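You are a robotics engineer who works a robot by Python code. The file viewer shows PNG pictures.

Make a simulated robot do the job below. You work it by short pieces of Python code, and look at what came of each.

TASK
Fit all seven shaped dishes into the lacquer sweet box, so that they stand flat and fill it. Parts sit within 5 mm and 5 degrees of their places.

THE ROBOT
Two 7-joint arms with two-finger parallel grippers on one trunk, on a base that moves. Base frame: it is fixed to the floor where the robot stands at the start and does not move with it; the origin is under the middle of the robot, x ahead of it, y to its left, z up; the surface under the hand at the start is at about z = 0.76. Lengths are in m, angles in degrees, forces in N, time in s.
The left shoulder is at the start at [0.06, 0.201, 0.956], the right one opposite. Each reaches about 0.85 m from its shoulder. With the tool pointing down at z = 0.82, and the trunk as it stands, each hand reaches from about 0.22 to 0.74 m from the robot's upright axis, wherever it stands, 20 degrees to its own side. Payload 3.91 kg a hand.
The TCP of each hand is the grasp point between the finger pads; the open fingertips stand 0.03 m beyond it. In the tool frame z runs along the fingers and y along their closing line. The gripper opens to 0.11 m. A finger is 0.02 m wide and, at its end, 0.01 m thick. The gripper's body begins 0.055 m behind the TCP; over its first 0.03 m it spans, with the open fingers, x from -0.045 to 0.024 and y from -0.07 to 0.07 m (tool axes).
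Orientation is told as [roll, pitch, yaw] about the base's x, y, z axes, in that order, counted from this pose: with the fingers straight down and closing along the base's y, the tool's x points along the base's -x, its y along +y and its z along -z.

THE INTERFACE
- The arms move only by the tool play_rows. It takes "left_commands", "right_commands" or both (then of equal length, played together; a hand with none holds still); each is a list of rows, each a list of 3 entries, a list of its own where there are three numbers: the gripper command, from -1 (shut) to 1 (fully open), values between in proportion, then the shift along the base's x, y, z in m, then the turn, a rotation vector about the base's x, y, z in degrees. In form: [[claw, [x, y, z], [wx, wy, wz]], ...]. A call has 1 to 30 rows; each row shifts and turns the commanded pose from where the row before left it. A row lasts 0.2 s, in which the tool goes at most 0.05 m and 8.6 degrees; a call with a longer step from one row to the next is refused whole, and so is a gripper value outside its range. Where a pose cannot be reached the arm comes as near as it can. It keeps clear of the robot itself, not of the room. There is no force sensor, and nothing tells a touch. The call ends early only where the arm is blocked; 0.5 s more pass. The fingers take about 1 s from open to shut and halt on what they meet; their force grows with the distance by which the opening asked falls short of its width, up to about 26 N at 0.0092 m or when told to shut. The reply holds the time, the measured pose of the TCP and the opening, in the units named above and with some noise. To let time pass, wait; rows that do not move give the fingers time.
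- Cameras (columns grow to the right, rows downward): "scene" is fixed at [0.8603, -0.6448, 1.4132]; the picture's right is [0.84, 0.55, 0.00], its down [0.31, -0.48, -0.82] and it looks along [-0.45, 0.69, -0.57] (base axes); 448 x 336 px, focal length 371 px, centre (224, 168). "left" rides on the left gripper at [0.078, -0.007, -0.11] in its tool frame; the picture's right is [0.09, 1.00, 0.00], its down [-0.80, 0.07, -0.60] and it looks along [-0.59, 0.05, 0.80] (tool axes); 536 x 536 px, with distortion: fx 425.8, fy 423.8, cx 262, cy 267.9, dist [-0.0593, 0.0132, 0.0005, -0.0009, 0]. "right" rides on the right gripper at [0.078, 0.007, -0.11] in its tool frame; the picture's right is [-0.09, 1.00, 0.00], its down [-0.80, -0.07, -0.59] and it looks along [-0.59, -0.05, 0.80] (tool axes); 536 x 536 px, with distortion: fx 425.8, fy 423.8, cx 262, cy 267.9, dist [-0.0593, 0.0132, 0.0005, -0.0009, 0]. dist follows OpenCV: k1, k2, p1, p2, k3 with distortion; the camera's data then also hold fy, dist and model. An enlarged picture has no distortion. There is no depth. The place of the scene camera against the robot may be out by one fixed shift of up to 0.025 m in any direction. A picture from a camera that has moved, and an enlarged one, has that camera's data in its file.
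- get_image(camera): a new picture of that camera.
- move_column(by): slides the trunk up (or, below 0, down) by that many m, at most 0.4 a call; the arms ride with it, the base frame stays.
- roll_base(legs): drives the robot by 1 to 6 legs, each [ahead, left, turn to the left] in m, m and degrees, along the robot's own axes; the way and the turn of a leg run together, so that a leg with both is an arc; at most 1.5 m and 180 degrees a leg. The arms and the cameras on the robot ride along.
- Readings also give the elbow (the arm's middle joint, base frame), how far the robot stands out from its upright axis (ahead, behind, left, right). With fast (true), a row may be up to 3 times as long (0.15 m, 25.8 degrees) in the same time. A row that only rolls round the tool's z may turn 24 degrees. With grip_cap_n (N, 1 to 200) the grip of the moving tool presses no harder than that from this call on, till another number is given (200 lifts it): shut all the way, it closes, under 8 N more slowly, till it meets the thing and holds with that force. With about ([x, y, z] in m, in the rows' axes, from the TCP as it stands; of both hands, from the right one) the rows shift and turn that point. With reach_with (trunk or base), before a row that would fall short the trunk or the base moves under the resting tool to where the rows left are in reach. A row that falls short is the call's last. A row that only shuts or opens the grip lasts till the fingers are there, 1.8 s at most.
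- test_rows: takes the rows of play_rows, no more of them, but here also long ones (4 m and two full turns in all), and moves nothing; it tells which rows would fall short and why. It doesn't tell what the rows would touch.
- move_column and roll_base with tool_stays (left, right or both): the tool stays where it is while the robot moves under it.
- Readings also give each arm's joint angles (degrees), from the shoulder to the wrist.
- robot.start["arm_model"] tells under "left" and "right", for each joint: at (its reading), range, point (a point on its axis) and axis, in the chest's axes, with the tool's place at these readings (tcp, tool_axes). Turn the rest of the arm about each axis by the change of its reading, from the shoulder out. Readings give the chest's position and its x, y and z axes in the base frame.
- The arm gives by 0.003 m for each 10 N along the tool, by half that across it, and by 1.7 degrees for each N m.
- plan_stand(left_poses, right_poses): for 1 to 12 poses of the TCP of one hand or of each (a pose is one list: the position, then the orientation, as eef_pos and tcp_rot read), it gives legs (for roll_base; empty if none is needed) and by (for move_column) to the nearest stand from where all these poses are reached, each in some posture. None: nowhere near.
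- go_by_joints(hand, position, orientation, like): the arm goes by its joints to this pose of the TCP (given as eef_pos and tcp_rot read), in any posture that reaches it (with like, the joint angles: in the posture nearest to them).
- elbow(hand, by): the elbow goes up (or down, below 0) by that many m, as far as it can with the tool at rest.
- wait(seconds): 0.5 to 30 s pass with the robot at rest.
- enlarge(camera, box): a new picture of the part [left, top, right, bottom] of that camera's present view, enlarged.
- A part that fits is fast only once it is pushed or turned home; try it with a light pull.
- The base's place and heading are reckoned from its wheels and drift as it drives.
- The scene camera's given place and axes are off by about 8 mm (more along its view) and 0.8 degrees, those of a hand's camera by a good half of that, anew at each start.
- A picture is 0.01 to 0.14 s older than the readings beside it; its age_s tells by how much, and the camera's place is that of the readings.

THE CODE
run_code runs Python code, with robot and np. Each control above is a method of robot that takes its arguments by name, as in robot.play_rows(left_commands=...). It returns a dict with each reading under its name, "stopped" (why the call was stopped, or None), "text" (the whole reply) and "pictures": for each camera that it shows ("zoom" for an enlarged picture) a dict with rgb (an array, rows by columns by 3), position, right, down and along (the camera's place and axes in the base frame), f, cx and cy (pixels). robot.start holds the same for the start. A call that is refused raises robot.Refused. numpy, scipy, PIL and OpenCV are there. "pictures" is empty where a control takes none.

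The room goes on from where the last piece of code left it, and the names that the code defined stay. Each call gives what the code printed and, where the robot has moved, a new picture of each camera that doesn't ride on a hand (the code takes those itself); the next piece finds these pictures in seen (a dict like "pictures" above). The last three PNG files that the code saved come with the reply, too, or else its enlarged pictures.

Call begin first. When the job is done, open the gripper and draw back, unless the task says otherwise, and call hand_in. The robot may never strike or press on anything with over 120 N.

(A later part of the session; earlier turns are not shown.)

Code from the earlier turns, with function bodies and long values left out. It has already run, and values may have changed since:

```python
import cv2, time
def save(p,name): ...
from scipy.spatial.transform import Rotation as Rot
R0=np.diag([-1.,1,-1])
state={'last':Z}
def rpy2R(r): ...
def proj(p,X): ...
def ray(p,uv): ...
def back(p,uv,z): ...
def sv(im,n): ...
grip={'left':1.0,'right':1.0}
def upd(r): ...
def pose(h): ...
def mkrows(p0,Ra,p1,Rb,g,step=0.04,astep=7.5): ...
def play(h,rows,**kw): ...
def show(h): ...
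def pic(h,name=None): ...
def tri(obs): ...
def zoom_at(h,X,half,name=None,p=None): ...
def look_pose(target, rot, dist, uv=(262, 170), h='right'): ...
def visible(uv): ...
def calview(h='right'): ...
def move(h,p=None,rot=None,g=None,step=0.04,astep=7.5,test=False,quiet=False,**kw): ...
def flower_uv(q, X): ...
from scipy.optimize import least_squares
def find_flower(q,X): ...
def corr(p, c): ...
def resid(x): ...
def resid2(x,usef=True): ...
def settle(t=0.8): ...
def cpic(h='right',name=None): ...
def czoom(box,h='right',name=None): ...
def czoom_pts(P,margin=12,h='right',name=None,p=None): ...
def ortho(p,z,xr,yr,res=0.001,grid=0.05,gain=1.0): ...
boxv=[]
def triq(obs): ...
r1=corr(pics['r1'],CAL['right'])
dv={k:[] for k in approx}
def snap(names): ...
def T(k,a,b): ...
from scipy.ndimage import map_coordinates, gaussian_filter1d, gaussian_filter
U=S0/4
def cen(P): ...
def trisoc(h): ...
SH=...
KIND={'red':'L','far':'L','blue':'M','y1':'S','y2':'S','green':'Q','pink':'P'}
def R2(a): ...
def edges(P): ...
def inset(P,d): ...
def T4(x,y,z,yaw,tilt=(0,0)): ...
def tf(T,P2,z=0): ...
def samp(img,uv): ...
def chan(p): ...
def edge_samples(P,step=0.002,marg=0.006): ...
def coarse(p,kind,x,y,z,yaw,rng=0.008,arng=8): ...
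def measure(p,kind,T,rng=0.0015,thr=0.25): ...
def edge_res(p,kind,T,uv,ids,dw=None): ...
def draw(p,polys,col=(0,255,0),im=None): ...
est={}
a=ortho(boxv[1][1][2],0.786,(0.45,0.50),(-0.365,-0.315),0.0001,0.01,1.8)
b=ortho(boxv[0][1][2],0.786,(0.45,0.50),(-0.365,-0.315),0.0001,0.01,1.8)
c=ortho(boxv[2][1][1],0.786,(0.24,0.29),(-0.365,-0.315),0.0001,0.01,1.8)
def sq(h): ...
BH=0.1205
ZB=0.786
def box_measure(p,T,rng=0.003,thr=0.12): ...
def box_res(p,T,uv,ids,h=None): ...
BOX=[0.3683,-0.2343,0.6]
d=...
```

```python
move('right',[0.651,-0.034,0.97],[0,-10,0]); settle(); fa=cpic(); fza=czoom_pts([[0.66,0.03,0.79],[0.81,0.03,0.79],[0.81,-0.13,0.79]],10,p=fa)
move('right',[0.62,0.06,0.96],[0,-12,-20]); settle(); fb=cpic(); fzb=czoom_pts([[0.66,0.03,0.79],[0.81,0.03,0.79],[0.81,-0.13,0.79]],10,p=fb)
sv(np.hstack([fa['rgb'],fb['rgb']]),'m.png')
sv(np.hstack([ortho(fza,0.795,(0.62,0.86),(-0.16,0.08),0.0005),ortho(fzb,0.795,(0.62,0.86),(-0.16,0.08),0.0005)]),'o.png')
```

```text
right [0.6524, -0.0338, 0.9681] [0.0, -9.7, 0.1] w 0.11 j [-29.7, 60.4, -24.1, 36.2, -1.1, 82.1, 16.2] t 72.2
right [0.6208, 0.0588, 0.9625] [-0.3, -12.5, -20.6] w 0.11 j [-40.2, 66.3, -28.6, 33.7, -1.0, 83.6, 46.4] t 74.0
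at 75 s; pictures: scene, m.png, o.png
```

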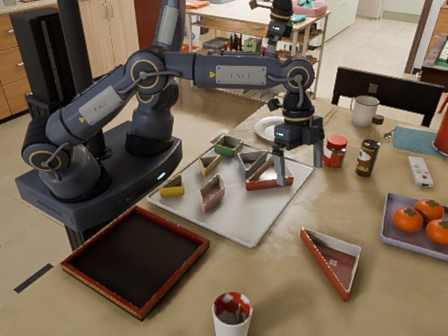

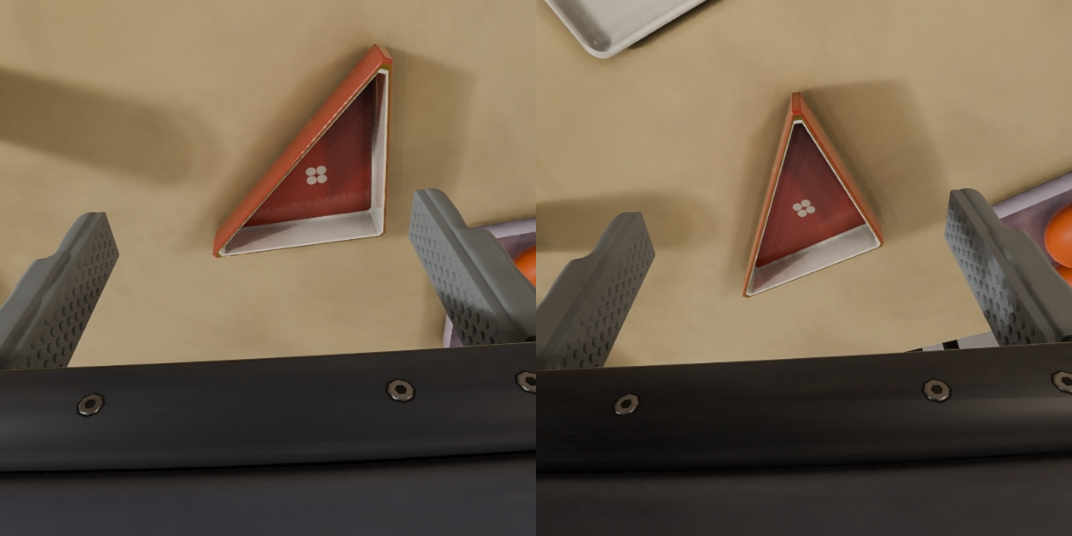

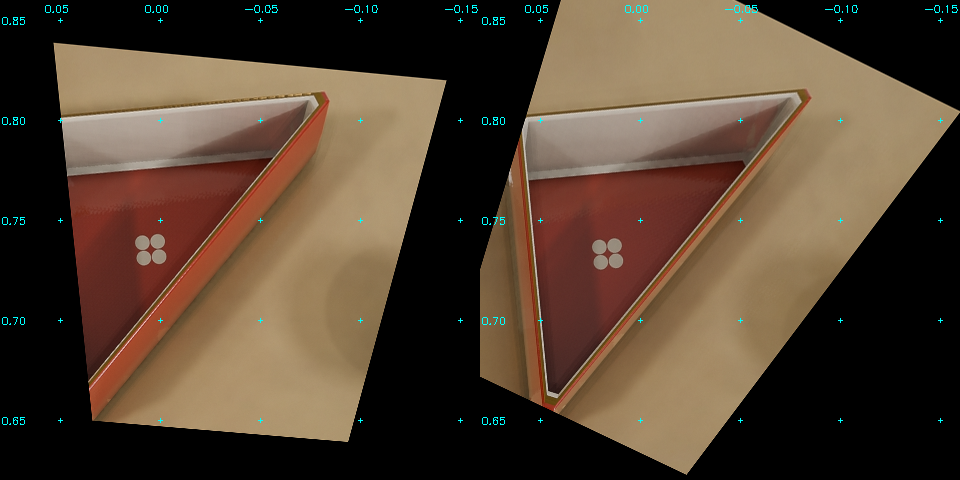

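```python
def fit(p,kd,x,y,z,a,rng=0.006,arng=5,freez=False,verbose=True,thr=0.2):
    if rng: x,y,a,sc=coarse(p,kd,x,y,z,a,rng,arng)
    for r_ in (0.0018,0.001):
        uv,ids=measure(p,kd,T4(x,y,z,a),r_,thr)
        f=lambda v:np.r_[edge_res(p,kd,T4(v[0],v[1],v[3],v[2]),uv,ids),(v[3]-z)*(1 if freez else 1e5)]
        Sx=least_squares(f,[x,y,a,z],loss='cauchy',f_scale=0.3,x_scale=[.001,.001,1,.001])
        x,y,a,z=Sx.x
    e=Sx.fun[:-1]
    if verbose: print(kd,'x %.4f y %.4f z %.4f yaw %.2f'%(x,y,z,a),'n',np.bincount(ids,minlength=len(SH[kd])),'res',[round(float(np.median(e[ids==i])),2) if (ids==i).any() else None for i in range(len(SH[kd]))])
    return np.array([x,y,z,a])
for p in (fa,fb,fzb):
    f=fit(p,'L',0.756,0.011,0.795,50,0.008,4); f=fit(p,'L',f[0],f[1],f[2],f[3],0,freez=True)
for k in est:
    q=dv[k][1 if k in('green','blue') else 0]
    f=fit(q,KIND[k],est[k][0],est[k][1],0.798,est[k][2],0.002,1); f=fit(q,KIND[k],*f,0,freez=True)
```

```text
L x 0.7550 y 0.0080 z 0.7950 yaw 50.30 n [97 63 67] res [0.1, 0.19, 0.1]
L x 0.7544 y 0.0079 z 0.7959 yaw 50.27 n [97 64 67] res [-0.0, 0.03, 0.01]
L x 0.7563 y 0.0065 z 0.7950 yaw 50.39 n [97 62 67] res [0.0, -0.01, 0.0]
L x 0.7563 y 0.0065 z 0.7950 yaw 50.39 n [97 62 67] res [0.01, 0.0, 0.0]
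L x 0.7570 y 0.0064 z 0.7950 yaw 50.44 n [97 67 64] res [-0.1, -0.11, -0.07]
L x 0.7574 y 0.0063 z 0.7946 yaw 50.43 n [97 67 65] res [-0.0, 0.0, 0.0]
P x 0.3856 y 0.0471 z 0.7980 yaw 0.63 n [45 30 46 30] res [0.0, 0.1, -0.0, 0.1]
P x 0.3855 y 0.0470 z 0.7986 yaw 0.64 n [45 30 45 29] res [-0.0, 0.0, -0.01, 0.01]
S x 0.2802 y 0.0103 z 0.7980 yaw -2.22 n [42 28 29] res [-0.1, -0.11, -0.09]
S x 0.2800 y 0.0103 z 0.7964 yaw -2.21 n [42 28 29] res [0.0, -0.0, -0.0]
S x 0.2942 y 0.1547 z 0.7980 yaw 184.82 n [43 28 29] res [-0.12, -0.16, -0.12]
S x 0.2942 y 0.1546 z 0.7959 yaw 184.84 n [43 28 29] res [0.01, -0.0, 0.0]
Q x 0.2867 y 0.2888 z 0.7980 yaw 4.89 n [31 31 31 31] res [0.39, 0.1, 0.2, 0.1]
Q x 0.2867 y 0.2886 z 0.7994 yaw 4.94 n [31 31 31 31] res [0.12, -0.11, 0.08, -0.09]
M x 0.3967 y 0.2454 z 0.7980 yaw 180.77 n [65 44 45] res [0.0, -0.01, 0.0]
M x 0.3967 y 0.2454 z 0.7980 yaw 180.77 n [65 44 45] res [0.0, -0.0, -0.0]
L x 0.4827 y 0.2265 z 0.7980 yaw 0.69 n [97 67 68] res [0.2, 0.21, 0.19]
L x 0.4822 y 0.2264 z 0.7993 yaw 0.67 n [97 67 68] res [0.0, 0.0, -0.01]
at 75 s; pictures: none, as the robot has not moved
```

```python
def tcpT(h='right'):
    p,R=pose(h); T=np.eye(4); T[:3,:3]=R@R0; T[:3,3]=p; return T
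Tt=tcpT()
zl=czoom([50,180,150,280]); zr=czoom([380,160,480,260])
def tool_pts(P): return np.asarray(P)@Tt[:3,:3].T+Tt[:3,3]
ims=[]
for q,s in ((zl,-1),(zr,1)):
    ims.append(draw(q,[tool_pts([[0.01,s*0.055,0.03],[-0.01,s*0.055,0.03],[-0.01,s*0.055,0.0],[0.01,s*0.055,0.0]]),tool_pts([[0.01,s*0.055,0.03],[-0.01,s*0.055,0.03],[-0.01,s*0.065,0.03],[0.01,s*0.065,0.03]])]))
sv(np.hstack(ims),'m.png')
far=np.array([0.756,0.007,0.795,50.35])
WALLC=0.0021
def grasp_pose(kd,f,edge,s,depth,flip=False,pitch=0):
    # s: along the wall from the foot of the centroid; returns TCP pos and rpy
    a,b,t,n=edges(SH[kd])[edge]
    q=n*(n@a-WALLC)+t*s
    W=tf(T4(f[0],f[1],f[2],f[3]),q); na=f[3]+np.degrees(np.arctan2(n[1],n[0]))
    yaw=(na-90+(180 if flip else 0)+180)%360-180
    R=rpy2R([0,pitch,yaw]); zt=R@np.array([0,0,-1.])
    tip=W-np.array([0,0,depth])
    return tip-0.03*zt,[0,pitch,yaw]
for i,e in enumerate(edges(SH['L'])): print(i,np.degrees(np.arctan2(e[3][1],e[3][0])))
for pitch in (-15,-20,-25,-30):
    for s in (0,0.02):
        P,rot=grasp_pose('L',far,2,s,0.016,pitch=pitch); print(P.round(4),rot,end=' '); r=robot.test_rows(right_commands=mkrows(*pose('right'),P,rpy2R(rot),1)); print(r['text'][:150])
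```

```text
0 -180.0
1 -45.0
2 45.0
[0.7436 0.0558 0.808 ] [0, -15, np.float64(5.349999999999994)] right hand would fall short: row 4, 5 (row 4: joint 4 at its end (1 is at the shoulder); short by 0.031 m and 4.0 degrees; no clear posture reaches th
[0.7237 0.0539 0.808 ] [0, -15, np.float64(5.349999999999994)] right hand would fall short: row 5 (row 5: joint 4 at its end (1 is at the shoulder); short by 0.033 m and 4.0 degrees; no clear posture reaches the l
[0.7411 0.0556 0.8072] [0, -20, np.float64(5.349999999999994)] right hand would fall short: row 5 (row 5: joint 4 at its end (1 is at the shoulder); short by 0.032 m and 4.0 degrees; no clear posture reaches the l
[0.7212 0.0537 0.8072] [0, -20, np.float64(5.349999999999994)] every row is in reach
[0.7387 0.0554 0.8062] [0, -25, np.float64(5.349999999999994)] every row is in reach
[0.7188 0.0535 0.8062] [0, -25, np.float64(5.349999999999994)] every row is in reach
[0.7364 0.0551 0.805 ] [0, -30, np.float64(5.349999999999994)] every row is in reach
[0.7165 0.0533 0.805 ] [0, -30, np.float64(5.349999999999994)] every row is in reach
at 75 s; pictures: scene, m.png
```

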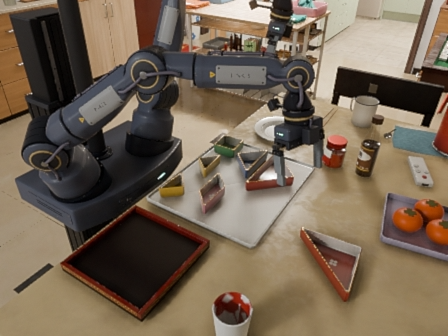

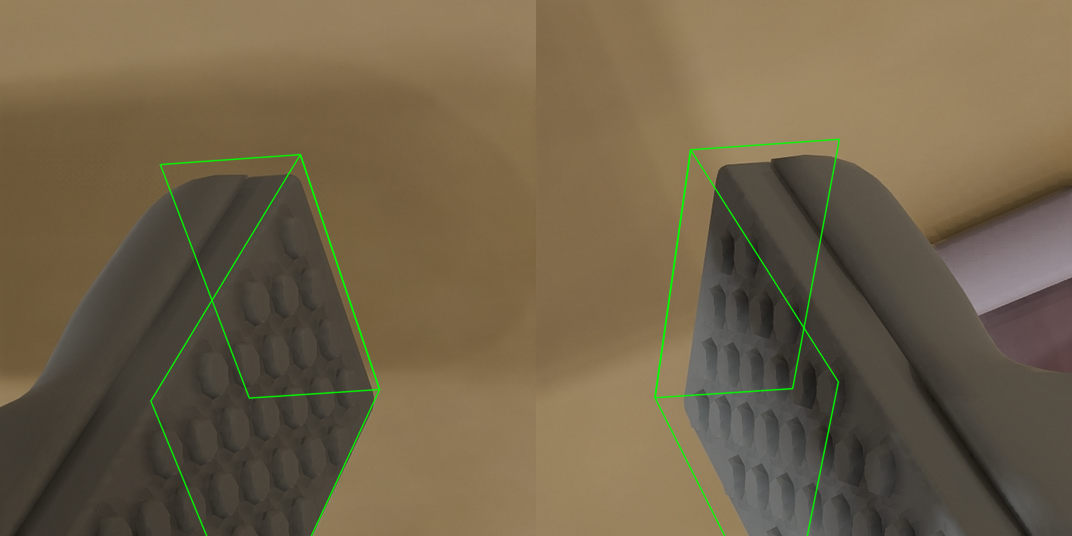

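```python
def G(w): return -1+2*w/0.11
def goto(P,rot,h='right',n=2,tol=0.0005,**kw):
    r=move(h,P,rot,quiet=True,**kw); settle(0.6)
    for i in range(n):
        p,R=pose(h); ea=np.degrees(Rot.from_matrix(R@(rpy2R(rot) if np.ndim(rot)==1 else rot).T).magnitude())
        if np.linalg.norm(p-P)<tol and ea<0.25: break
        if np.linalg.norm(p-P)>0.006: print('far off'); break
        move(h,P,rot,quiet=True); settle(0.6)
    show(h)
def fingers(p,w,im=None):
    Tt=tcpT(); P=[]
    for s in(-1,1):
        P.append(np.array([[0.01,s*w/2,0.03],[-0.01,s*w/2,0.03],[-0.01,s*(w/2+.01),0.03],[0.01,s*(w/2+.01),0.03]])@Tt[:3,:3].T+Tt[:3,3])
    return draw(p,P,(255,0,255),im)
Pg,rg=grasp_pose('L',far,2,0.01,0.016,pitch=-25)
zt=rpy2R(rg)@np.array([0,0,-1.])
move('right',Pg-0.10*zt,rg,g=G(0.026))
goto(Pg-0.035*zt,rg)
p=cpic(); f=fit(p,'L',*far,0.004,2); f=fit(p,'L',*f,0,freez=True)
sv(draw(p,[tf(T4(*far),inset(SH['L'],0.0026))]),'m.png')
```

```text
right [0.688, 0.0509, 0.8983] [0.1, -24.8, 5.3] w 0.0262 j [-35.7, 67.8, -26.1, 42.8, -2.5, 56.4, 19.8] t 76.1
right [0.7154, 0.0532, 0.8378] [-0.4, -24.7, 5.2] w 0.0262 j [-31.2, 77.1, -25.4, 33.6, -2.2, 55.5, 19.9] t 79.9
L x 0.7549 y 0.0048 z 0.7950 yaw 50.51 n [95  0 67] res [-0.01, None, 0.0]
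Traceback (most recent call last):
  File "code24", line 7, in fit
    Sx=least_squares(f,[x,y,a,z],loss='cauchy',f_scale=0.3,x_scale=[.001,.001,1,.001])
  File "code24", line 6, in <lambda>
    f=lambda v:np.r_[edge_res(p,kd,T4(v[0],v[1],v[3],v[2]),uv,ids),(v[3]-z)*(1 if freez else 1e5)]
                     ~~~~~~~~^^^^^^^^^^^^^^^^^^^^^^^^^^^^^^^^^^^^^
  File "code18", line 65, in edge_res
    d=ray(p,uv); n=T[:3,2]; t=((T[:3,3]-p['position'])@n)/(d@n); X=(p['position']+d*t[:,None]-T[:3,3])@T[:3,:2]
  File "code2", line 18, in ray
    xy=cv2.undistortPoints(uv.reshape(-1,1,2),K,np.asarray(p.get('dist',np.zeros(5)),float)).reshape(-1,2)
       ~~~~~~~~~~~~~~~~~~~^^^^^^^^^^^^^^^^^^^^^^^^^^^^^^^^^^^^^^^^^^^^^^^^^^^^^^^^^^^^^^^^^^
cv2.error: OpenCV(4.12.0) /io/opencv/modules/calib3d/src/undistort.dispatch.cpp:347: error: (-215:Assertion failed) CV_IS_MAT(_src) && CV_IS_MAT(_dst) && (_src->rows == 1 || _src->cols == 1) && (_dst->rows == 1 || _dst->cols == 1) && _src->cols + _src->rows - 1 == _dst->rows + _dst->cols - 1 && (CV_MAT_TYPE(_src->type) == CV_32FC2 || CV_MAT_TYPE(_src->type) == CV_64FC2) && (CV_MAT_TYPE(_dst->type) == CV_32FC2 || CV_MAT_TYPE(_dst->type) == CV_64FC2) in function 'cvUndistortPointsInternal'
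at 80 s; pictures: scene
```

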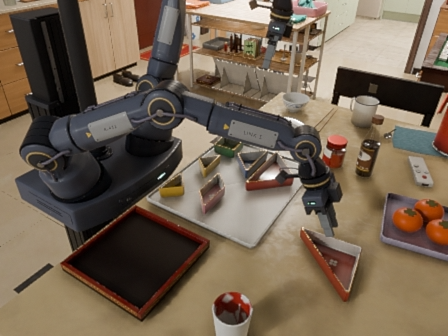

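```python
sv(fingers(p,0.026,draw(p,[tf(T4(*f),inset(SH['L'],0.0026))])),'m.png')
def row(d=(0,0,0),w=(0,0,0),h='right',**kw): return upd(robot.play_rows(**{h+'_commands':[[grip[h],list(map(float,d)),list(map(float,w))]]},**kw))
for d in ([0,0,0],[0,0,0],[-0.0005,0,0],[-0.0005,0,0],[-0.0005,0,0],[0.0005,0,0],[0.0005,0,0],[0,0.001,0],[0,-0.001,0]):
    r=row(d); a=(r['right_eef_pos'],r['right_tcp_rot']); r=settle(1.0); print(d,a,r['right_eef_pos'],r['right_tcp_rot'])
```

```text
[0, 0, 0] ([0.7154, 0.0532, 0.8378], [-0.4, -24.7, 5.2]) [0.7154, 0.0532, 0.8378] [-0.4, -24.7, 5.2]
[0, 0, 0] ([0.7154, 0.0533, 0.8378], [-0.4, -24.7, 5.2]) [0.7154, 0.0533, 0.8378] [-0.4, -24.7, 5.2]
[-0.0005, 0, 0] ([0.7135, 0.0532, 0.8402], [-0.4, -24.7, 5.2]) [0.7135, 0.0532, 0.8398] [-0.4, -24.7, 5.2]
[-0.0005, 0, 0] ([0.7135, 0.0532, 0.8398], [-0.4, -24.7, 5.2]) [0.7135, 0.0532, 0.8398] [-0.4, -24.7, 5.2]
[-0.0005, 0, 0] ([0.7125, 0.0545, 0.8383], [-0.4, -24.7, 5.2]) [0.7125, 0.0544, 0.8381] [-0.4, -24.7, 5.2]
[0.0005, 0, 0] ([0.7129, 0.0538, 0.8385], [-0.4, -24.7, 5.3]) [0.7129, 0.0538, 0.8386] [-0.4, -24.7, 5.2]
[0.0005, 0, 0] ([0.7139, 0.0528, 0.8386], [-0.4, -24.7, 5.3]) [0.714, 0.053, 0.8387] [-0.4, -24.7, 5.2]
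[0, 0.001, 0] ([0.7149, 0.0549, 0.8398], [-0.4, -24.7, 5.3]) [0.715, 0.0547, 0.8399] [-0.4, -24.7, 5.2]
[0, -0.001, 0] ([0.7141, 0.0532, 0.8396], [-0.4, -24.7, 5.2]) [0.7141, 0.0533, 0.8397] [-0.4, -24.7, 5.2]
at 93 s; pictures: scene, m.png
```

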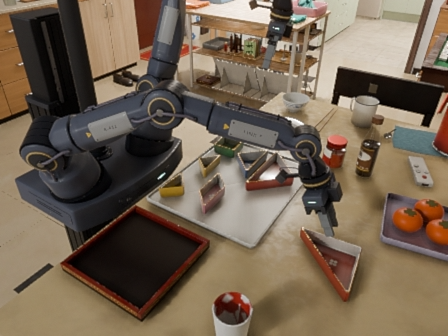

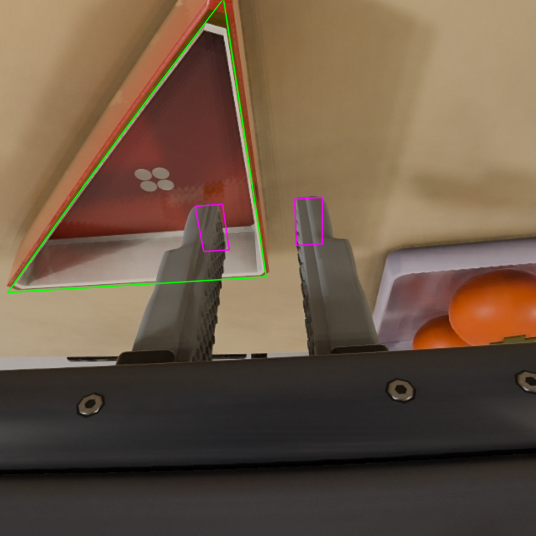

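```python
far=np.array([0.7553,0.0052,0.795,50.45])
Pg,rg=grasp_pose('L',far,2,0.01,0.016,pitch=-25)
move('right',Pg,rg,step=0.01); settle(0.5); show('right')
p0_=cpic()
grip['right']=-1; row(); settle(0.5); show('right')
p1_=cpic()
sv(np.hstack([p0_['rgb'],p1_['rgb']]),'m.png')
```

```text
right [0.7289, 0.0535, 0.8039] [0.1, -25.1, 5.3] w 0.0262 j [-28.3, 82.0, -24.7, 28.7, -2.0, 54.2, 19.3] t 93.8
right [0.7288, 0.0537, 0.8041] [0.1, -25.1, 5.3] w 0.0262 j [-28.4, 82.0, -24.7, 28.8, -2.0, 54.2, 19.3] t 94.3
right [0.7273, 0.0517, 0.8053] [0.0, -25.1, 5.4] w 0.0032 j [-28.4, 82.0, -24.7, 28.7, -2.1, 54.3, 19.3] t 95.8
at 96 s; pictures: scene, m.png
```

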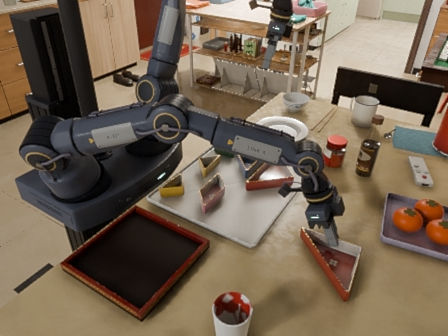

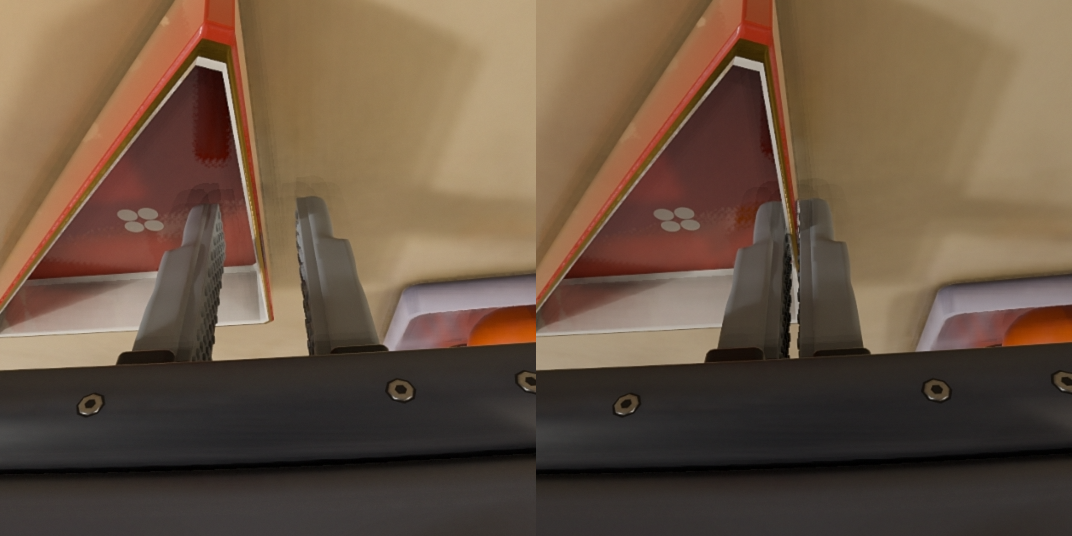

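```python
class Trk: pass
tk=Trk(); tk.p=np.array(Pg)+0; tk.R=pose('right')[1]; tk.log=[]
tk.p=np.array([0.7283,0.0530,0.8044])
def rows_do(rows,**kw):
    for i in range(0,len(rows),30):
        ch=rows[i:i+30]
        r=upd(robot.play_rows(right_commands=ch,**kw))
        for g,d,w in ch:
            tk.p=tk.p+np.array(d); tk.R=Rot.from_rotvec(w,degrees=True).as_matrix()@tk.R
        head=r['text'].split('t: ')[0].strip()
        p,R=pose('right')
        if r['stopped'] or np.linalg.norm(p-tk.p)>0.008:
            print('PROBLEM',r['stopped'],head[:400],(p-tk.p).round(4)); tk.p=p.copy(); tk.R=R.copy(); tk.log=[]; raise RuntimeError('move fell short')
    return r
def note_pose(sync=True):
    p,R=pose('right'); e=p-tk.p; w=Rot.from_matrix(R@tk.R.T).as_rotvec(degrees=True)
    tk.log.append(np.r_[e,w]); 
    if sync:
        k=max(0.12,1/(len(tk.log)+1)); tk.p=tk.p+k*e; tk.R=Rot.from_rotvec(k*w,degrees=True).as_matrix()@tk.R
    return e,w
def mv(P=None,rot=None,g=None,step=0.03,astep=6,wait=0.5,quiet=False,**kw):
    P=tk.p if P is None else np.asarray(P,float)
    Rb=tk.R if rot is None else (rpy2R(rot) if np.ndim(rot)==1 else rot)
    if g is not None: grip['right']=g
    r=rows_do(mkrows(tk.p,tk.R,P,Rb,grip['right'],step,astep),**kw)
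    if wait: settle(wait)
    e,w=note_pose()
    if not quiet:
        s=state['last']; print('at',s['right_eef_pos'],s['right_tcp_rot'],'w',s['right_width'],'err mm',(e*1000).round(1),w.round(1),'j',s['right_joint angles'])
def rel(d,**kw): mv(tk.p+np.array(d),**kw)
rel([-0.01,0,0.03],step=0.008)
p2_=cpic(); sv(np.hstack([p1_['rgb'],p2_['rgb']]),'m.png')
```

```text
at [0.7185, 0.0519, 0.8353] [0.2, -25.0, 5.2] w 0.0031 err mm [ 0.2 -1.1  0.9] [ 0.2  0.1 -0.1] j [-30.5, 77.4, -24.7, 33.2, -2.2, 54.9, 19.4]
at 98 s; pictures: scene, m.png
```

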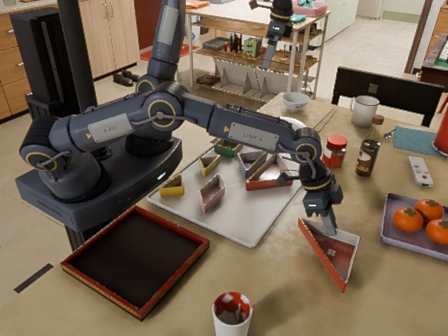

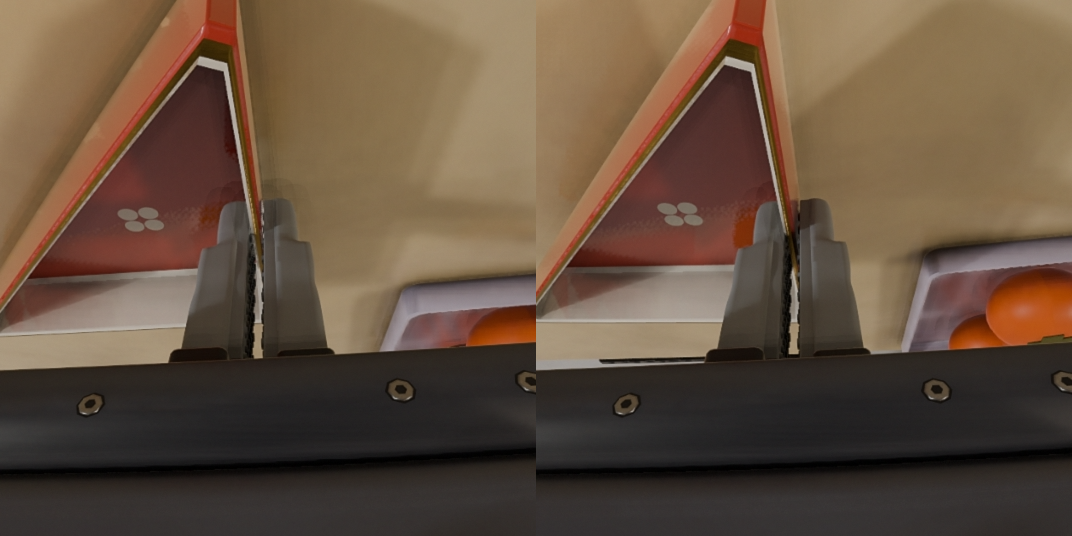

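```python
def cmdT():
    T=np.eye(4); T[:3,:3]=tk.R@R0; T[:3,3]=tk.p; return T
def dT(T,v):
    T2=T.copy(); T2[:3,3]=T[:3,3]+np.array(v[:3])*0.001; T2[:3,:3]=Rot.from_rotvec(v[3:6],degrees=True).as_matrix()@T[:3,:3]; return T2
def descT(T):
    n=T[:3,2]; return 'x %.4f y %.4f z %.4f yaw %.2f tilt(about x,y) %.2f %.2f'%(*T[:3,3],np.degrees(np.arctan2(T[1,0],T[0,0])),np.degrees(-n[1]),np.degrees(n[0]))
def fit6(ps,kd,T,rngs=(0.004,0.003,0.0015,0.001),thr=0.15,prior=(3,3,3,3,3,3),verbose=True,extra=None):
    if isinstance(ps,dict): ps=[ps]
    T0=T.copy(); v=np.zeros(6)
    for r_ in rngs:
        O=[(p,)+measure(p,kd,dT(T0,v),r_,thr) for p in ps]; O=[o for o in O if len(o[1])]
        def f(v):
            T_=dT(T0,v); r=[edge_res(p,kd,T_,uv,ids) for p,uv,ids in O]+[v/np.array(prior)*0.3]
            if extra: r.append(extra(T_))
            return np.concatenate(r)
        Sx=least_squares(f,v,loss='cauchy',f_scale=max(0.2,r_*200)); v=Sx.x
    ids=np.concatenate([o[2] for o in O]); e=Sx.fun[:len(ids)]; T=dT(T0,v)
    if verbose: print(kd,descT(T),'n',np.bincount(ids,minlength=len(SH[kd])),'mad %.2f'%np.median(abs(e)))
    return T
Ta=fit6(p1_,'L',T4(*far)); 
T0=T4(*far); T0[:3,3]+=p2_['position']-p1_['position']
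Tb=fit6(p2_,'L',T0)
sv(np.hstack([draw(p1_,[tf(Ta,inset(SH['L'],0.0026))]),draw(p2_,[tf(Tb,inset(SH['L'],0.0026))])]),'m.png')
for p,T,uv in ((p1_,Ta,(141,219)),(p2_,Tb,(680-536,214))):
    d=ray(p,uv)[0]
    for dz in (-0.026,-0.028,-0.03):
        n=T[:3,2]; t=((T[:3,3]+dz*n-p['position'])@n)/(d@n); print(dz,((p['position']+d*t-T[:3,3])@T[:3,:3]*1000).round(1))
```

```text
L x 0.7560 y 0.0060 z 0.7946 yaw 50.34 tilt(about x,y) 0.08 0.02 n [73 42 54] mad 0.03
L x 0.7435 y 0.0037 z 0.8253 yaw 50.79 tilt(about x,y) 2.44 1.07 n [69  1 54] mad 0.01
-0.026 [ -2.2   5.2 -26. ]
-0.028 [ -1.    2.5 -28. ]
-0.03 [  0.1  -0.2 -30. ]
-0.026 [ -2.4   9.2 -26. ]
-0.028 [ -1.2   6.4 -28. ]
-0.03 [ -0.1   3.5 -30. ]
at 98 s; pictures: m.png
```

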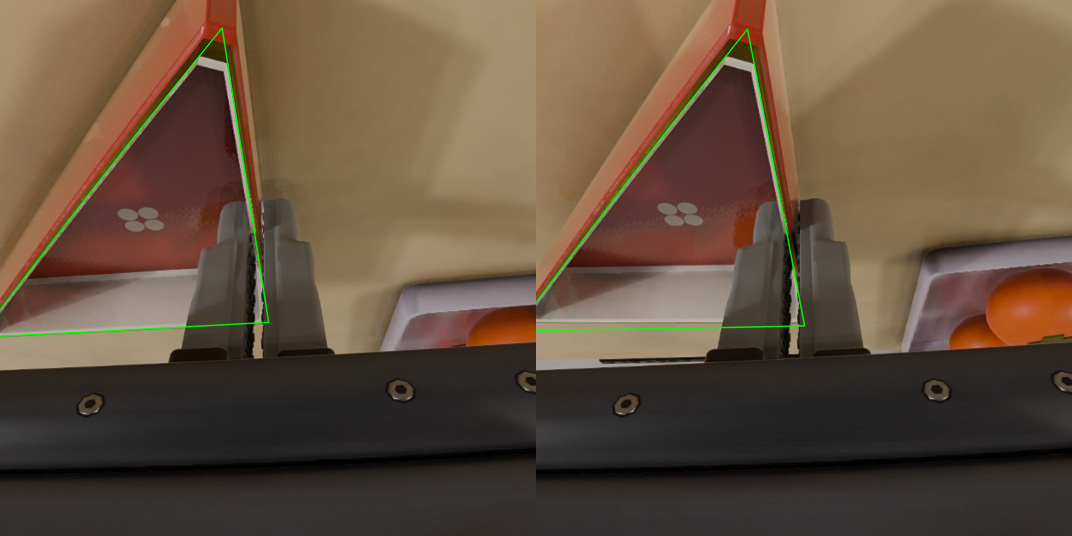

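```python
FD=0.030
def flower(p,T,rng=0.010):
    res=0.0002; n=int((rng+0.012)/res); g=np.arange(-n,n+1)*res
    XX,YY=np.meshgrid(g,g,indexing='ij'); uv=proj(p,tf(T,np.stack([XX,YY],-1),-FD)).astype(np.float32)
    im=cv2.remap(p['rgb'],uv[...,0],uv[...,1],cv2.INTER_LINEAR,borderMode=cv2.BORDER_REPLICATE).astype(np.float32)+8
    ch=im/im.sum(-1,keepdims=True); sat=np.linalg.norm(ch-np.array([.37,.345,.285]),axis=-1).astype(np.float32)
    best=(-9,)
    for a in (0,45):
      for sc in (0.85,0.92,1.0):
        Tm=np.ones((121,121),np.float32)
        for k in range(4):
            t=np.radians(a+90*k); cv2.circle(Tm,(int(round((60+30.5*sc*np.cos(t))*16)),int(round((60+30.5*sc*np.sin(t))*16))),int(20.5*sc*16),0,-1,cv2.LINE_AA,4)
        m=cv2.matchTemplate(sat,Tm,cv2.TM_CCOEFF_NORMED); _,mx,_,loc=cv2.minMaxLoc(m)
        if mx>best[0]: best=(mx,loc)
    c,r=best[1]
    return proj(p,tf(T,np.array([g[r+60],g[c+60]]),-FD)),best[0]
def fl_extra(p,uv,w=6):
    d=ray(p,uv)[0]
    def f(T):
        e=np.cross(T[:3,3]-FD*T[:3,2]-p['position'],d)*1000
        return np.tile(e,w*3)
    return f
uv,sc=flower(p2_,Tb); print(uv,sc)
Tb=fit6(p2_,'L',Tb,extra=fl_extra(p2_,uv),prior=(5,5,5,8,8,8))
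Tb=fit6(p2_,'L',Tb,extra=fl_extra(p2_,uv),prior=(5,5,5,8,8,8))
Th=np.linalg.inv(tcpT())@Tb
print(Th.round(4))
sv(draw(p2_,[tf(Tb,inset(SH['L'],0.0026))]),'m.png')
```

```text
[144.07044483 214.23258375] 0.9129083752632141
L x 0.7476 y 0.0032 z 0.8197 yaw 50.69 tilt(about x,y) 3.56 0.05 n [78 48 50] mad 0.02
L x 0.7477 y 0.0032 z 0.8196 yaw 50.68 tilt(about x,y) 3.56 0.01 n [78 48 51] mad 0.02
[[-0.655   0.6302 -0.4169 -0.0157]
 [ 0.7113  0.7005 -0.0587 -0.0513]
 [ 0.255  -0.335  -0.9071  0.0244]
 [ 0.      0.      0.      1.    ]]
at 98 s; pictures: m.png
```

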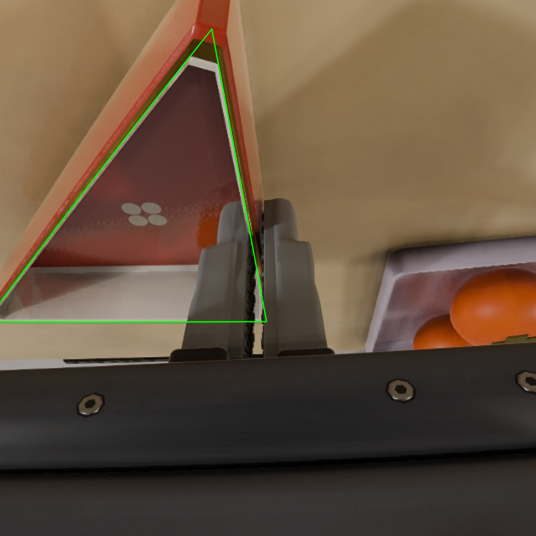

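```python
LAY={'La':([(-2,2),(-2,-2),(0,0)],0),'Lb':([(-2,-2),(2,-2),(0,0)],90),'S1':([(0,2),(-2,2),(-1,1)],270),'Q':([(0,0),(1,1),(0,2),(-1,1)],45),
     'S2':([(1,-1),(1,1),(0,0)],180),'P':([(2,-2),(2,0),(1,1),(1,-1)],0),'M':([(2,0),(2,2),(0,2)],45)}
ZIN=0.806
def slot(name,off=(0,0),z=ZIN,box=None,dyaw=0):
    b=BOX if box is None else box
    c=np.mean(LAY[name][0],0)*U+np.array(off); w=R2(b[2])@c+b[:2]
    return T4(w[0],w[1],z,LAY[name][1]+b[2]+dyaw)
def tool_for(Td,Th_=None):
    T=Td@np.linalg.inv(Th if Th_ is None else Th_); return T[:3,3],T[:3,:3]@R0
def rpy(R): return Rot.from_matrix(R).as_euler('xyz',degrees=True).round(1)
def test(*PR):
    rows=[];p,R=tk.p,tk.R
    for P,Rb in PR:
        Rb=rpy2R(Rb) if np.ndim(Rb)==1 else Rb
        rows+=mkrows(p,R,P,Rb,grip['right'],0.1,15); p,R=np.asarray(P,float),Rb
    print(robot.test_rows(right_commands=rows)['text'][:400])
A=tool_for(T4(0.66,-0.01,0.90,52)); B=tool_for(slot('Lb',(0,0.004),0.90)); C_=tool_for(slot('Lb',(0,0.004),0.83)); D=tool_for(slot('Lb',(0,0.004)))
print(D[0],rpy(D[1])); test(A,B,C_,D)
```

```text
[ 0.31483758 -0.28426246  0.81858732] [ -3.7 -24.6  46.7]
every row is in reach
at 98 s; pictures: scene
```

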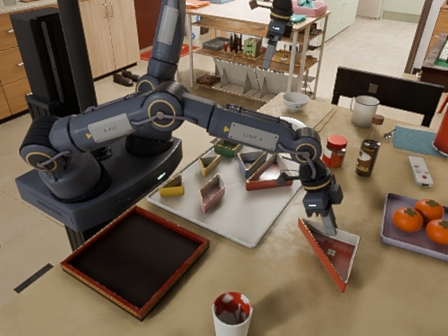

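```python
def inhand(kd,p=None,verbose=True):
    global Th
    p=p or cpic(); Tt=tcpT(); T=Tt@Th
    uv,sc=flower(p,T)
    ex=fl_extra(p,uv) if sc>0.7 else None
    if verbose: print('flower %.2f'%sc,end=' ')
    T=fit6(p,kd,T,rngs=(0.003,0.002,0.0012,0.001),extra=ex,prior=(5,5,5,8,8,8),verbose=verbose)
    Th=np.linalg.inv(Tt)@T
    return p,T
def boxpoly(b=None,h=None,z=None):
    b=BOX if b is None else b
    return tf(T4(b[0],b[1],ZB if z is None else z,b[2]),sq(BH if h is None else h))
mv(*A,step=0.015); mv(*B,step=0.02,astep=3)
p,T=inhand('L')
mv(*tool_for(slot('Lb',(0,0.004),0.835)),step=0.015)
p,T=inhand('L')
sv(draw(p,[tf(T,inset(SH['L'],0.0026)),boxpoly()]),'m.png')
```

```text
at [0.6284, 0.0392, 0.9137] [-3.6, -24.7, 8.1] w 0.0032 err mm [-1.3  0.3  1.1] [ 0.1 -0.   0. ] j [-43.8, 57.4, -28.7, 62.8, -6.6, 49.9, 22.1]
at [0.3146, -0.286, 0.9133] [-3.6, -24.5, 46.8] w 0.0032 err mm [-0.2 -1.7  0.7] [-0.   0.2  0.1] j [-24.6, -16.9, -39.5, 130.7, -13.7, 43.4, -56.5]
flower 0.81 L x 0.3695 y -0.3055 z 0.9010 yaw 90.69 tilt(about x,y) -0.07 0.38 n [78 32 58] mad 0.02
at [0.3156, -0.2836, 0.8487] [-3.4, -24.8, 46.8] w 0.0032 err mm [1.5 0.5 1.8] [0.3 0.3 0.2] j [-32.7, -4.3, -59.5, 136.3, 4.2, 27.1, -80.2]
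flower 0.80 L x 0.3694 y -0.3029 z 0.8372 yaw 90.70 tilt(about x,y) 0.16 0.25 n [78 41 58] mad 0.01
at 108 s; pictures: scene, m.png
```

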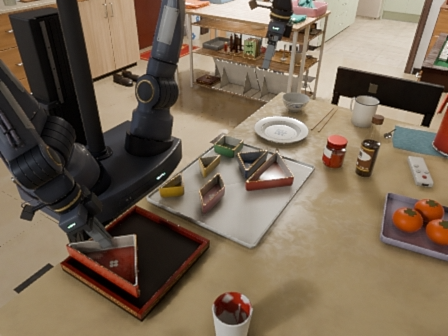

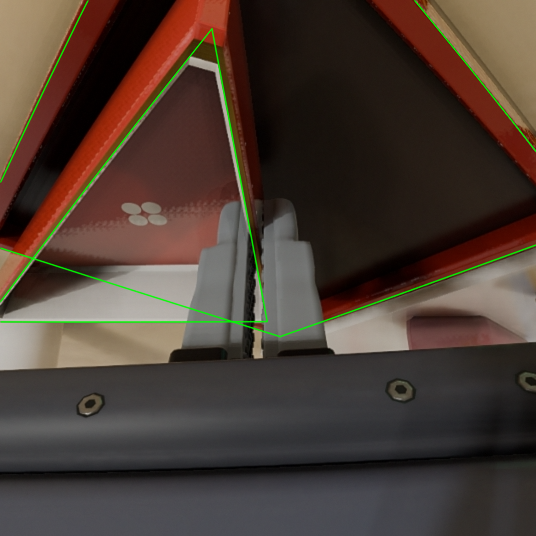

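```python
Th0=Th.copy()
def dTh(Th0):
    Rt=tcpT()[:3,:3]; w=Rt@Rot.from_matrix(Th[:3,:3]@Th0[:3,:3].T).as_rotvec(degrees=True); d=Rt@(Th[:3,3]-Th0[:3,3])*1000
    return d,w
for z in (0.813,0.809,0.807,0.8055):
    mv(*tool_for(slot('Lb',(0,0.004),z),Th0),step=0.006,quiet=True)
    p,T=inhand('L'); d,w=dTh(Th0); print(z,d.round(2),w.round(2))
    if np.linalg.norm(d)>0.5: break
sv(draw(p,[tf(T,inset(SH['L'],0.0026)),boxpoly()]),'m.png')
```

```text
flower 0.77 L x 0.3684 y -0.3037 z 0.8140 yaw 90.73 tilt(about x,y) 0.41 0.60 n [77 41 58] mad 0.09
0.813 [-0.44  0.09  1.4 ] [0.25 0.35 0.13]
at 110 s; pictures: scene, m.png
```

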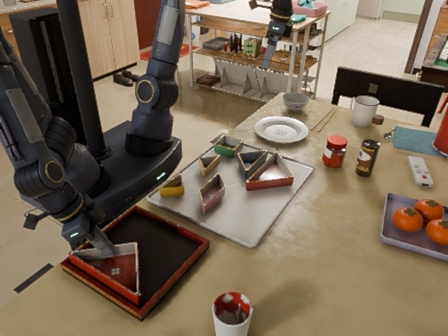

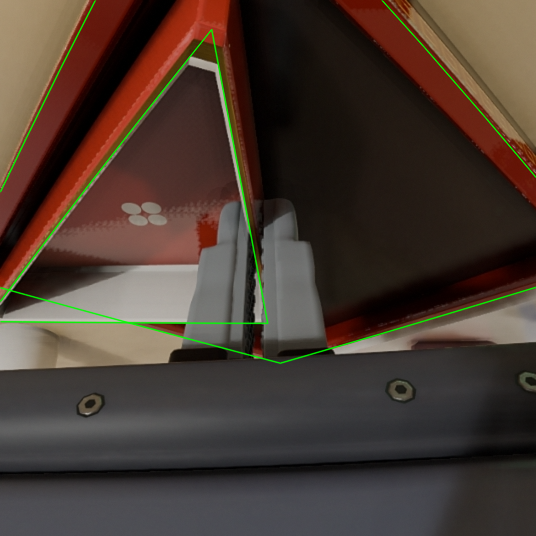

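```python
def flz():
    return cpic()
def flpix(p,T=None):
    T=tcpT()@Th0 if T is None else T
    return flower(p,T)
Th=Th0.copy()
print(flpix(p))
for z in (0.809,0.807,0.8055,0.804):
    mv(*tool_for(slot('Lb',(0,0.004),z),Th0),step=0.006,quiet=True)
    p=cpic(); uv,sc=flpix(p); print(z,uv.round(2),round(sc,2),state['last']['right_eef_pos'],tk.p.round(4))
    if np.linalg.norm(uv-[144.07,214.23])>1.2: break
sv(draw(p,[boxpoly()]),'m.png')
```

```text
(array([144.25596256, 214.10081908]), 0.7689670324325562)
0.809 [144.35 214.18] 0.77 [0.3139, -0.2836, 0.8204] [ 0.315  -0.2841  0.8202]
0.807 [144.16 213.79] 0.77 [0.3152, -0.2837, 0.8169] [ 0.3152 -0.2841  0.8181]
0.8055 [144.01 213.8 ] 0.76 [0.3147, -0.2844, 0.8157] [ 0.3152 -0.2842  0.8166]
0.804 [144.07 214.15] 0.76 [0.3147, -0.2847, 0.8151] [ 0.3152 -0.2842  0.8152]
at 114 s; pictures: scene, m.png
```

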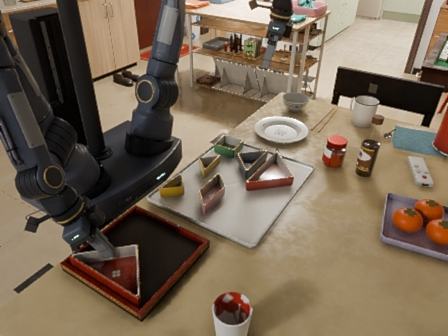

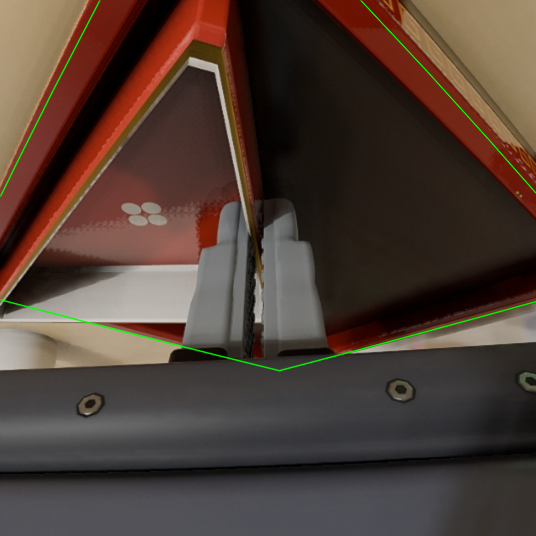

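```python
for z in (0.8025,0.801,0.7995):
    mv(*tool_for(slot('Lb',(0,0.004),z),Th0),step=0.006,quiet=True)
    p=cpic(); uv,sc=flpix(p); print(z,uv.round(2),round(sc,2),state['last']['right_eef_pos'],tk.p.round(4),state['last']['right_tcp_rot'])
    if np.linalg.norm(uv-[144.07,214.23])>1.2: break
sv(draw(p,[boxpoly()]),'m.png')
```

```text
0.8025 [144.24 214.2 ] 0.77 [0.315, -0.2845, 0.8174] [ 0.3152 -0.2842  0.8142] [-3.8, -25.1, 46.9]
0.801 [144.11 214.01] 0.78 [0.315, -0.2845, 0.8174] [ 0.3152 -0.2842  0.8128] [-3.9, -25.3, 47.1]
0.7995 [144.02 214.81] 0.77 [0.3152, -0.2845, 0.8171] [ 0.3152 -0.2842  0.8115] [-3.8, -25.3, 47.3]
at 116 s; pictures: scene, m.png
```

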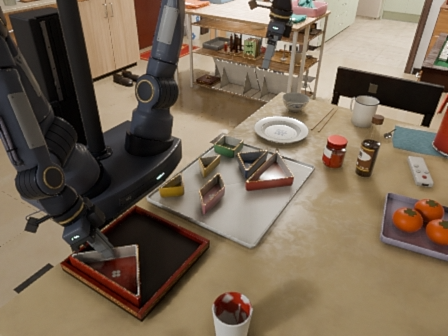

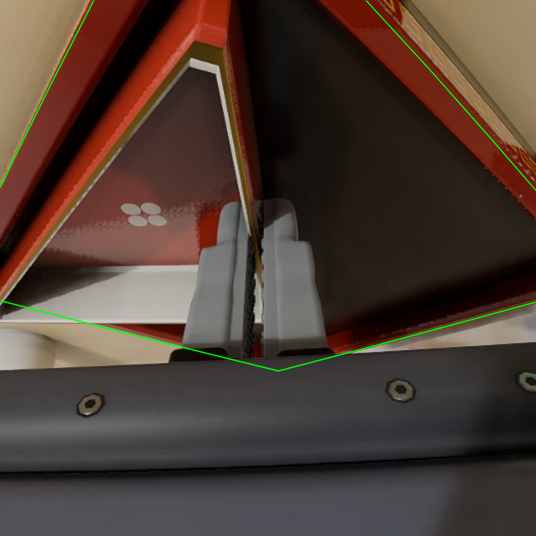

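```python
tk.p[2]-=0.0010  # undo the drift of my estimate taken in while blocked
_note=note_pose
def note_pose(sync=True):
    p,R=pose('right'); e=p-tk.p; w=Rot.from_matrix(R@tk.R.T).as_rotvec(degrees=True)
    tk.log.append(np.r_[e,w])
    if sync and tk.free:
        k=max(0.12,1/(len(tk.log)+1)); tk.p=tk.p+k*e; tk.R=Rot.from_rotvec(k*w,degrees=True).as_matrix()@tk.R
    return e,w
tk.free=False
mv(*tool_for(slot('Lb',(0,0.004),0.808),Th0),step=0.004)
mv(*tool_for(slot('Lb',(-0.0015,-0.0008),0.808),Th0),step=0.002)
mv(*tool_for(slot('Lb',(-0.0015,-0.0008),0.8055),Th0),step=0.002)
pa=cpic()
mv(g=G(0.016),wait=0.8)
pb=cpic()
rel([0,0,0.04],step=0.01); tk.free=True
rel([0,0,0.06])
sv(np.hstack([draw(pa,[boxpoly()]),pb['rgb']]),'m.png')
```

```text
at [0.3149, -0.2843, 0.8186] [-3.6, -24.6, 46.8] w 0.0033 err mm [-0.3 -0.1 -0.6] [-0.1  0.3  0. ] j [-25.7, 7.5, -59.7, 137.5, 35.4, 24.1, -113.0]
at [0.3126, -0.2886, 0.8193] [-3.5, -24.7, 47.0] w 0.0033 err mm [-1.2  0.4  0.1] [0.  0.3 0.3] j [-25.1, 7.1, -60.2, 137.4, 34.8, 24.5, -113.5]
at [0.3133, -0.2885, 0.8157] [-3.7, -24.9, 47.0] w 0.0032 err mm [-0.5  0.5 -1. ] [ 0.  -0.   0.2] j [-23.5, 7.7, -59.1, 137.5, 37.0, 24.4, -116.0]
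at [0.3132, -0.2897, 0.8166] [-3.6, -24.8, 47.0] w 0.016 err mm [-0.6 -0.7 -0.1] [0.  0.1 0.2] j [-23.2, 7.9, -58.9, 137.4, 37.3, 24.5, -116.4]
at [0.3123, -0.2886, 0.8549] [-3.6, -24.8, 46.9] w 0.016 err mm [-1.5  0.4 -1.8] [0.  0.1 0.1] j [-36.5, -8.0, -61.9, 135.3, -3.9, 29.4, -72.8]
at [0.311, -0.2901, 0.9155] [-3.7, -24.8, 47.0] w 0.016 err mm [-2.8 -1.1 -1.2] [-0.   0.1  0.2] j [-27.4, -18.9, -41.8, 130.4, -16.0, 44.8, -55.0]
at 126 s; pictures: scene, m.png
```

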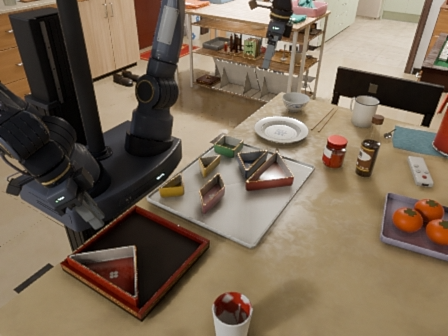

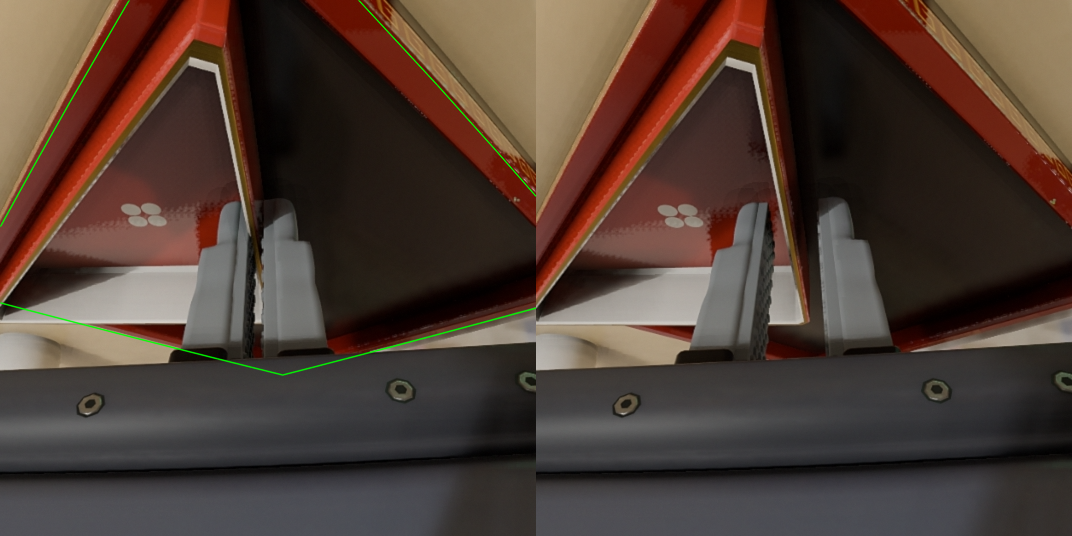

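```python
placed={}   # slot name -> (kind, pose in box frame)
SK={'La':'L','Lb':'L','S1':'S','S2':'S','Q':'Q','P':'P','M':'M'}
def boxfit(ps,b,freeh=False,freez=False,rng=0.004):
    b=np.array(b,float); z=ZB; h=BH
    for r_ in (rng,0.0015):
        O=[(q,)+box_measure(q,T4(b[0],b[1],z,b[2]),r_) for q in ps]; O=[o for o in O if len(o[1])]
        f=lambda v:np.concatenate([box_res(q,T4(v[0],v[1],v[3],v[2]),uv,ids,v[4]) for q,uv,ids in O]+[[(v[3]-ZB)*(1 if freez else 1e6),(v[4]-BH)*(1 if freeh else 1e6)]])
        Sx=least_squares(f,[*b,z,h],loss='soft_l1',f_scale=0.2,x_scale=[.001,.001,1,.001,.001]); b=Sx.x[:3]; z=Sx.x[3]; h=Sx.x[4]
    ids=np.concatenate([o[2] for o in O]); e=Sx.fun[:len(ids)]
    print('box',np.round(Sx.x,4).tolist(),np.bincount(ids,minlength=4),[round(float(np.median(e[ids==i])),2) if (ids==i).any() else None for i in range(4)])
    return b,z
def fitm(ps,kd,f,rngs=(0.003,0.0015,0.001),freez=False,thr=0.2,name=''):
    x,y,z,a=f
    for r_ in rngs:
        O=[(p,)+measure(p,kd,T4(x,y,z,a),r_,thr) for p in ps]; O=[o for o in O if len(o[1])]
        g=lambda v:np.concatenate([edge_res(p,kd,T4(v[0],v[1],v[2],v[3]),uv,ids) for p,uv,ids in O]+[[(v[2]-f[2])*(1 if freez else 1e6)]])
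        Sx=least_squares(g,[x,y,z,a],loss='cauchy',f_scale=0.3,x_scale=[.001,.001,.001,1]); x,y,z,a=Sx.x
    ids=np.concatenate([o[2] for o in O]); e=Sx.fun[:len(ids)]
    print(name,kd,'x %.4f y %.4f z %.4f yaw %.2f'%(x,y,z,a),'n',np.bincount(ids,minlength=len(SH[kd])),'res',[round(float(np.median(e[ids==i])),2) if (ids==i).any() else None for i in range(len(SH[kd]))])
    return np.array([x,y,z,a])
def tiles(p,b):
    out=[]
    for sx in(-1,1):
        for sy in(-1,1):
            out.append(czoom_pts(tf(T4(b[0],b[1],0.795,b[2]),np.array([[0,0],[sx*.125,0],[0,sy*.125],[sx*.125,sy*.125]])),4,p=p))
    return out
VIEW=([0.41,-0.238,1.035],[0,24,3])
mv([0.36,-0.26,0.98],[0,0,20],g=1.0,wait=0,quiet=True); mv(*VIEW)
p=cpic(); ts=tiles(p,BOX)
b,_=boxfit(ts,BOX); b2,zb=boxfit(ts,b,freez=True)
T=slot('Lb',(-0.0015,-0.0008),box=b)
f=fit(p,'L',T[0,3],T[1,3],ZIN,90.6,0.004,2); f=fitm(ts,'L',f); f2=fitm(ts,'L',f,freez=True)
print(R2(-b[2])@(f[:2]-b[:2])-np.mean(LAY['Lb'][0],0)*U, f[3]-b[2]-90)
sv(draw(p,[boxpoly(b),tf(T4(*f),inset(SH['L'],0.0026))]),'m.png')
sv(np.vstack([np.hstack([ts[0]['rgb'],ts[1]['rgb']]),np.hstack([ts[2]['rgb'],ts[3]['rgb']])]),'t.png')
```

```text
at [0.4112, -0.2384, 1.034] [0.1, 24.0, 3.1] w 0.1101 err mm [ 1.2 -0.4 -1. ] [0.1 0.  0.1] j [-23.8, 23.5, -23.1, 77.1, -10.5, 106.0, 1.0]
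box [0.3669, -0.2329, 0.7256, 0.786, 0.1205] [116 114 115 117] [-0.09, -0.1, -0.2, -0.1]
box [0.3668, -0.2329, 0.7152, 0.7855, 0.1205] [116 114 116 117] [0.01, 0.0, -0.01, -0.01]
L x 0.3646 y -0.3079 z 0.8060 yaw 91.70 n [59 31 45] res [0.1, 0.31, 0.13]
 L x 0.3649 y -0.3068 z 0.8060 yaw 90.92 n [103  73  68] res [-0.13, -0.13, -0.68]
 L x 0.3656 y -0.3073 z 0.8110 yaw 90.89 n [105  72  67] res [0.01, 0.0, -0.0]
[-0.00284453 -0.00049164] 0.19415886038378005
at 131 s; pictures: scene, m.png, t.png
```

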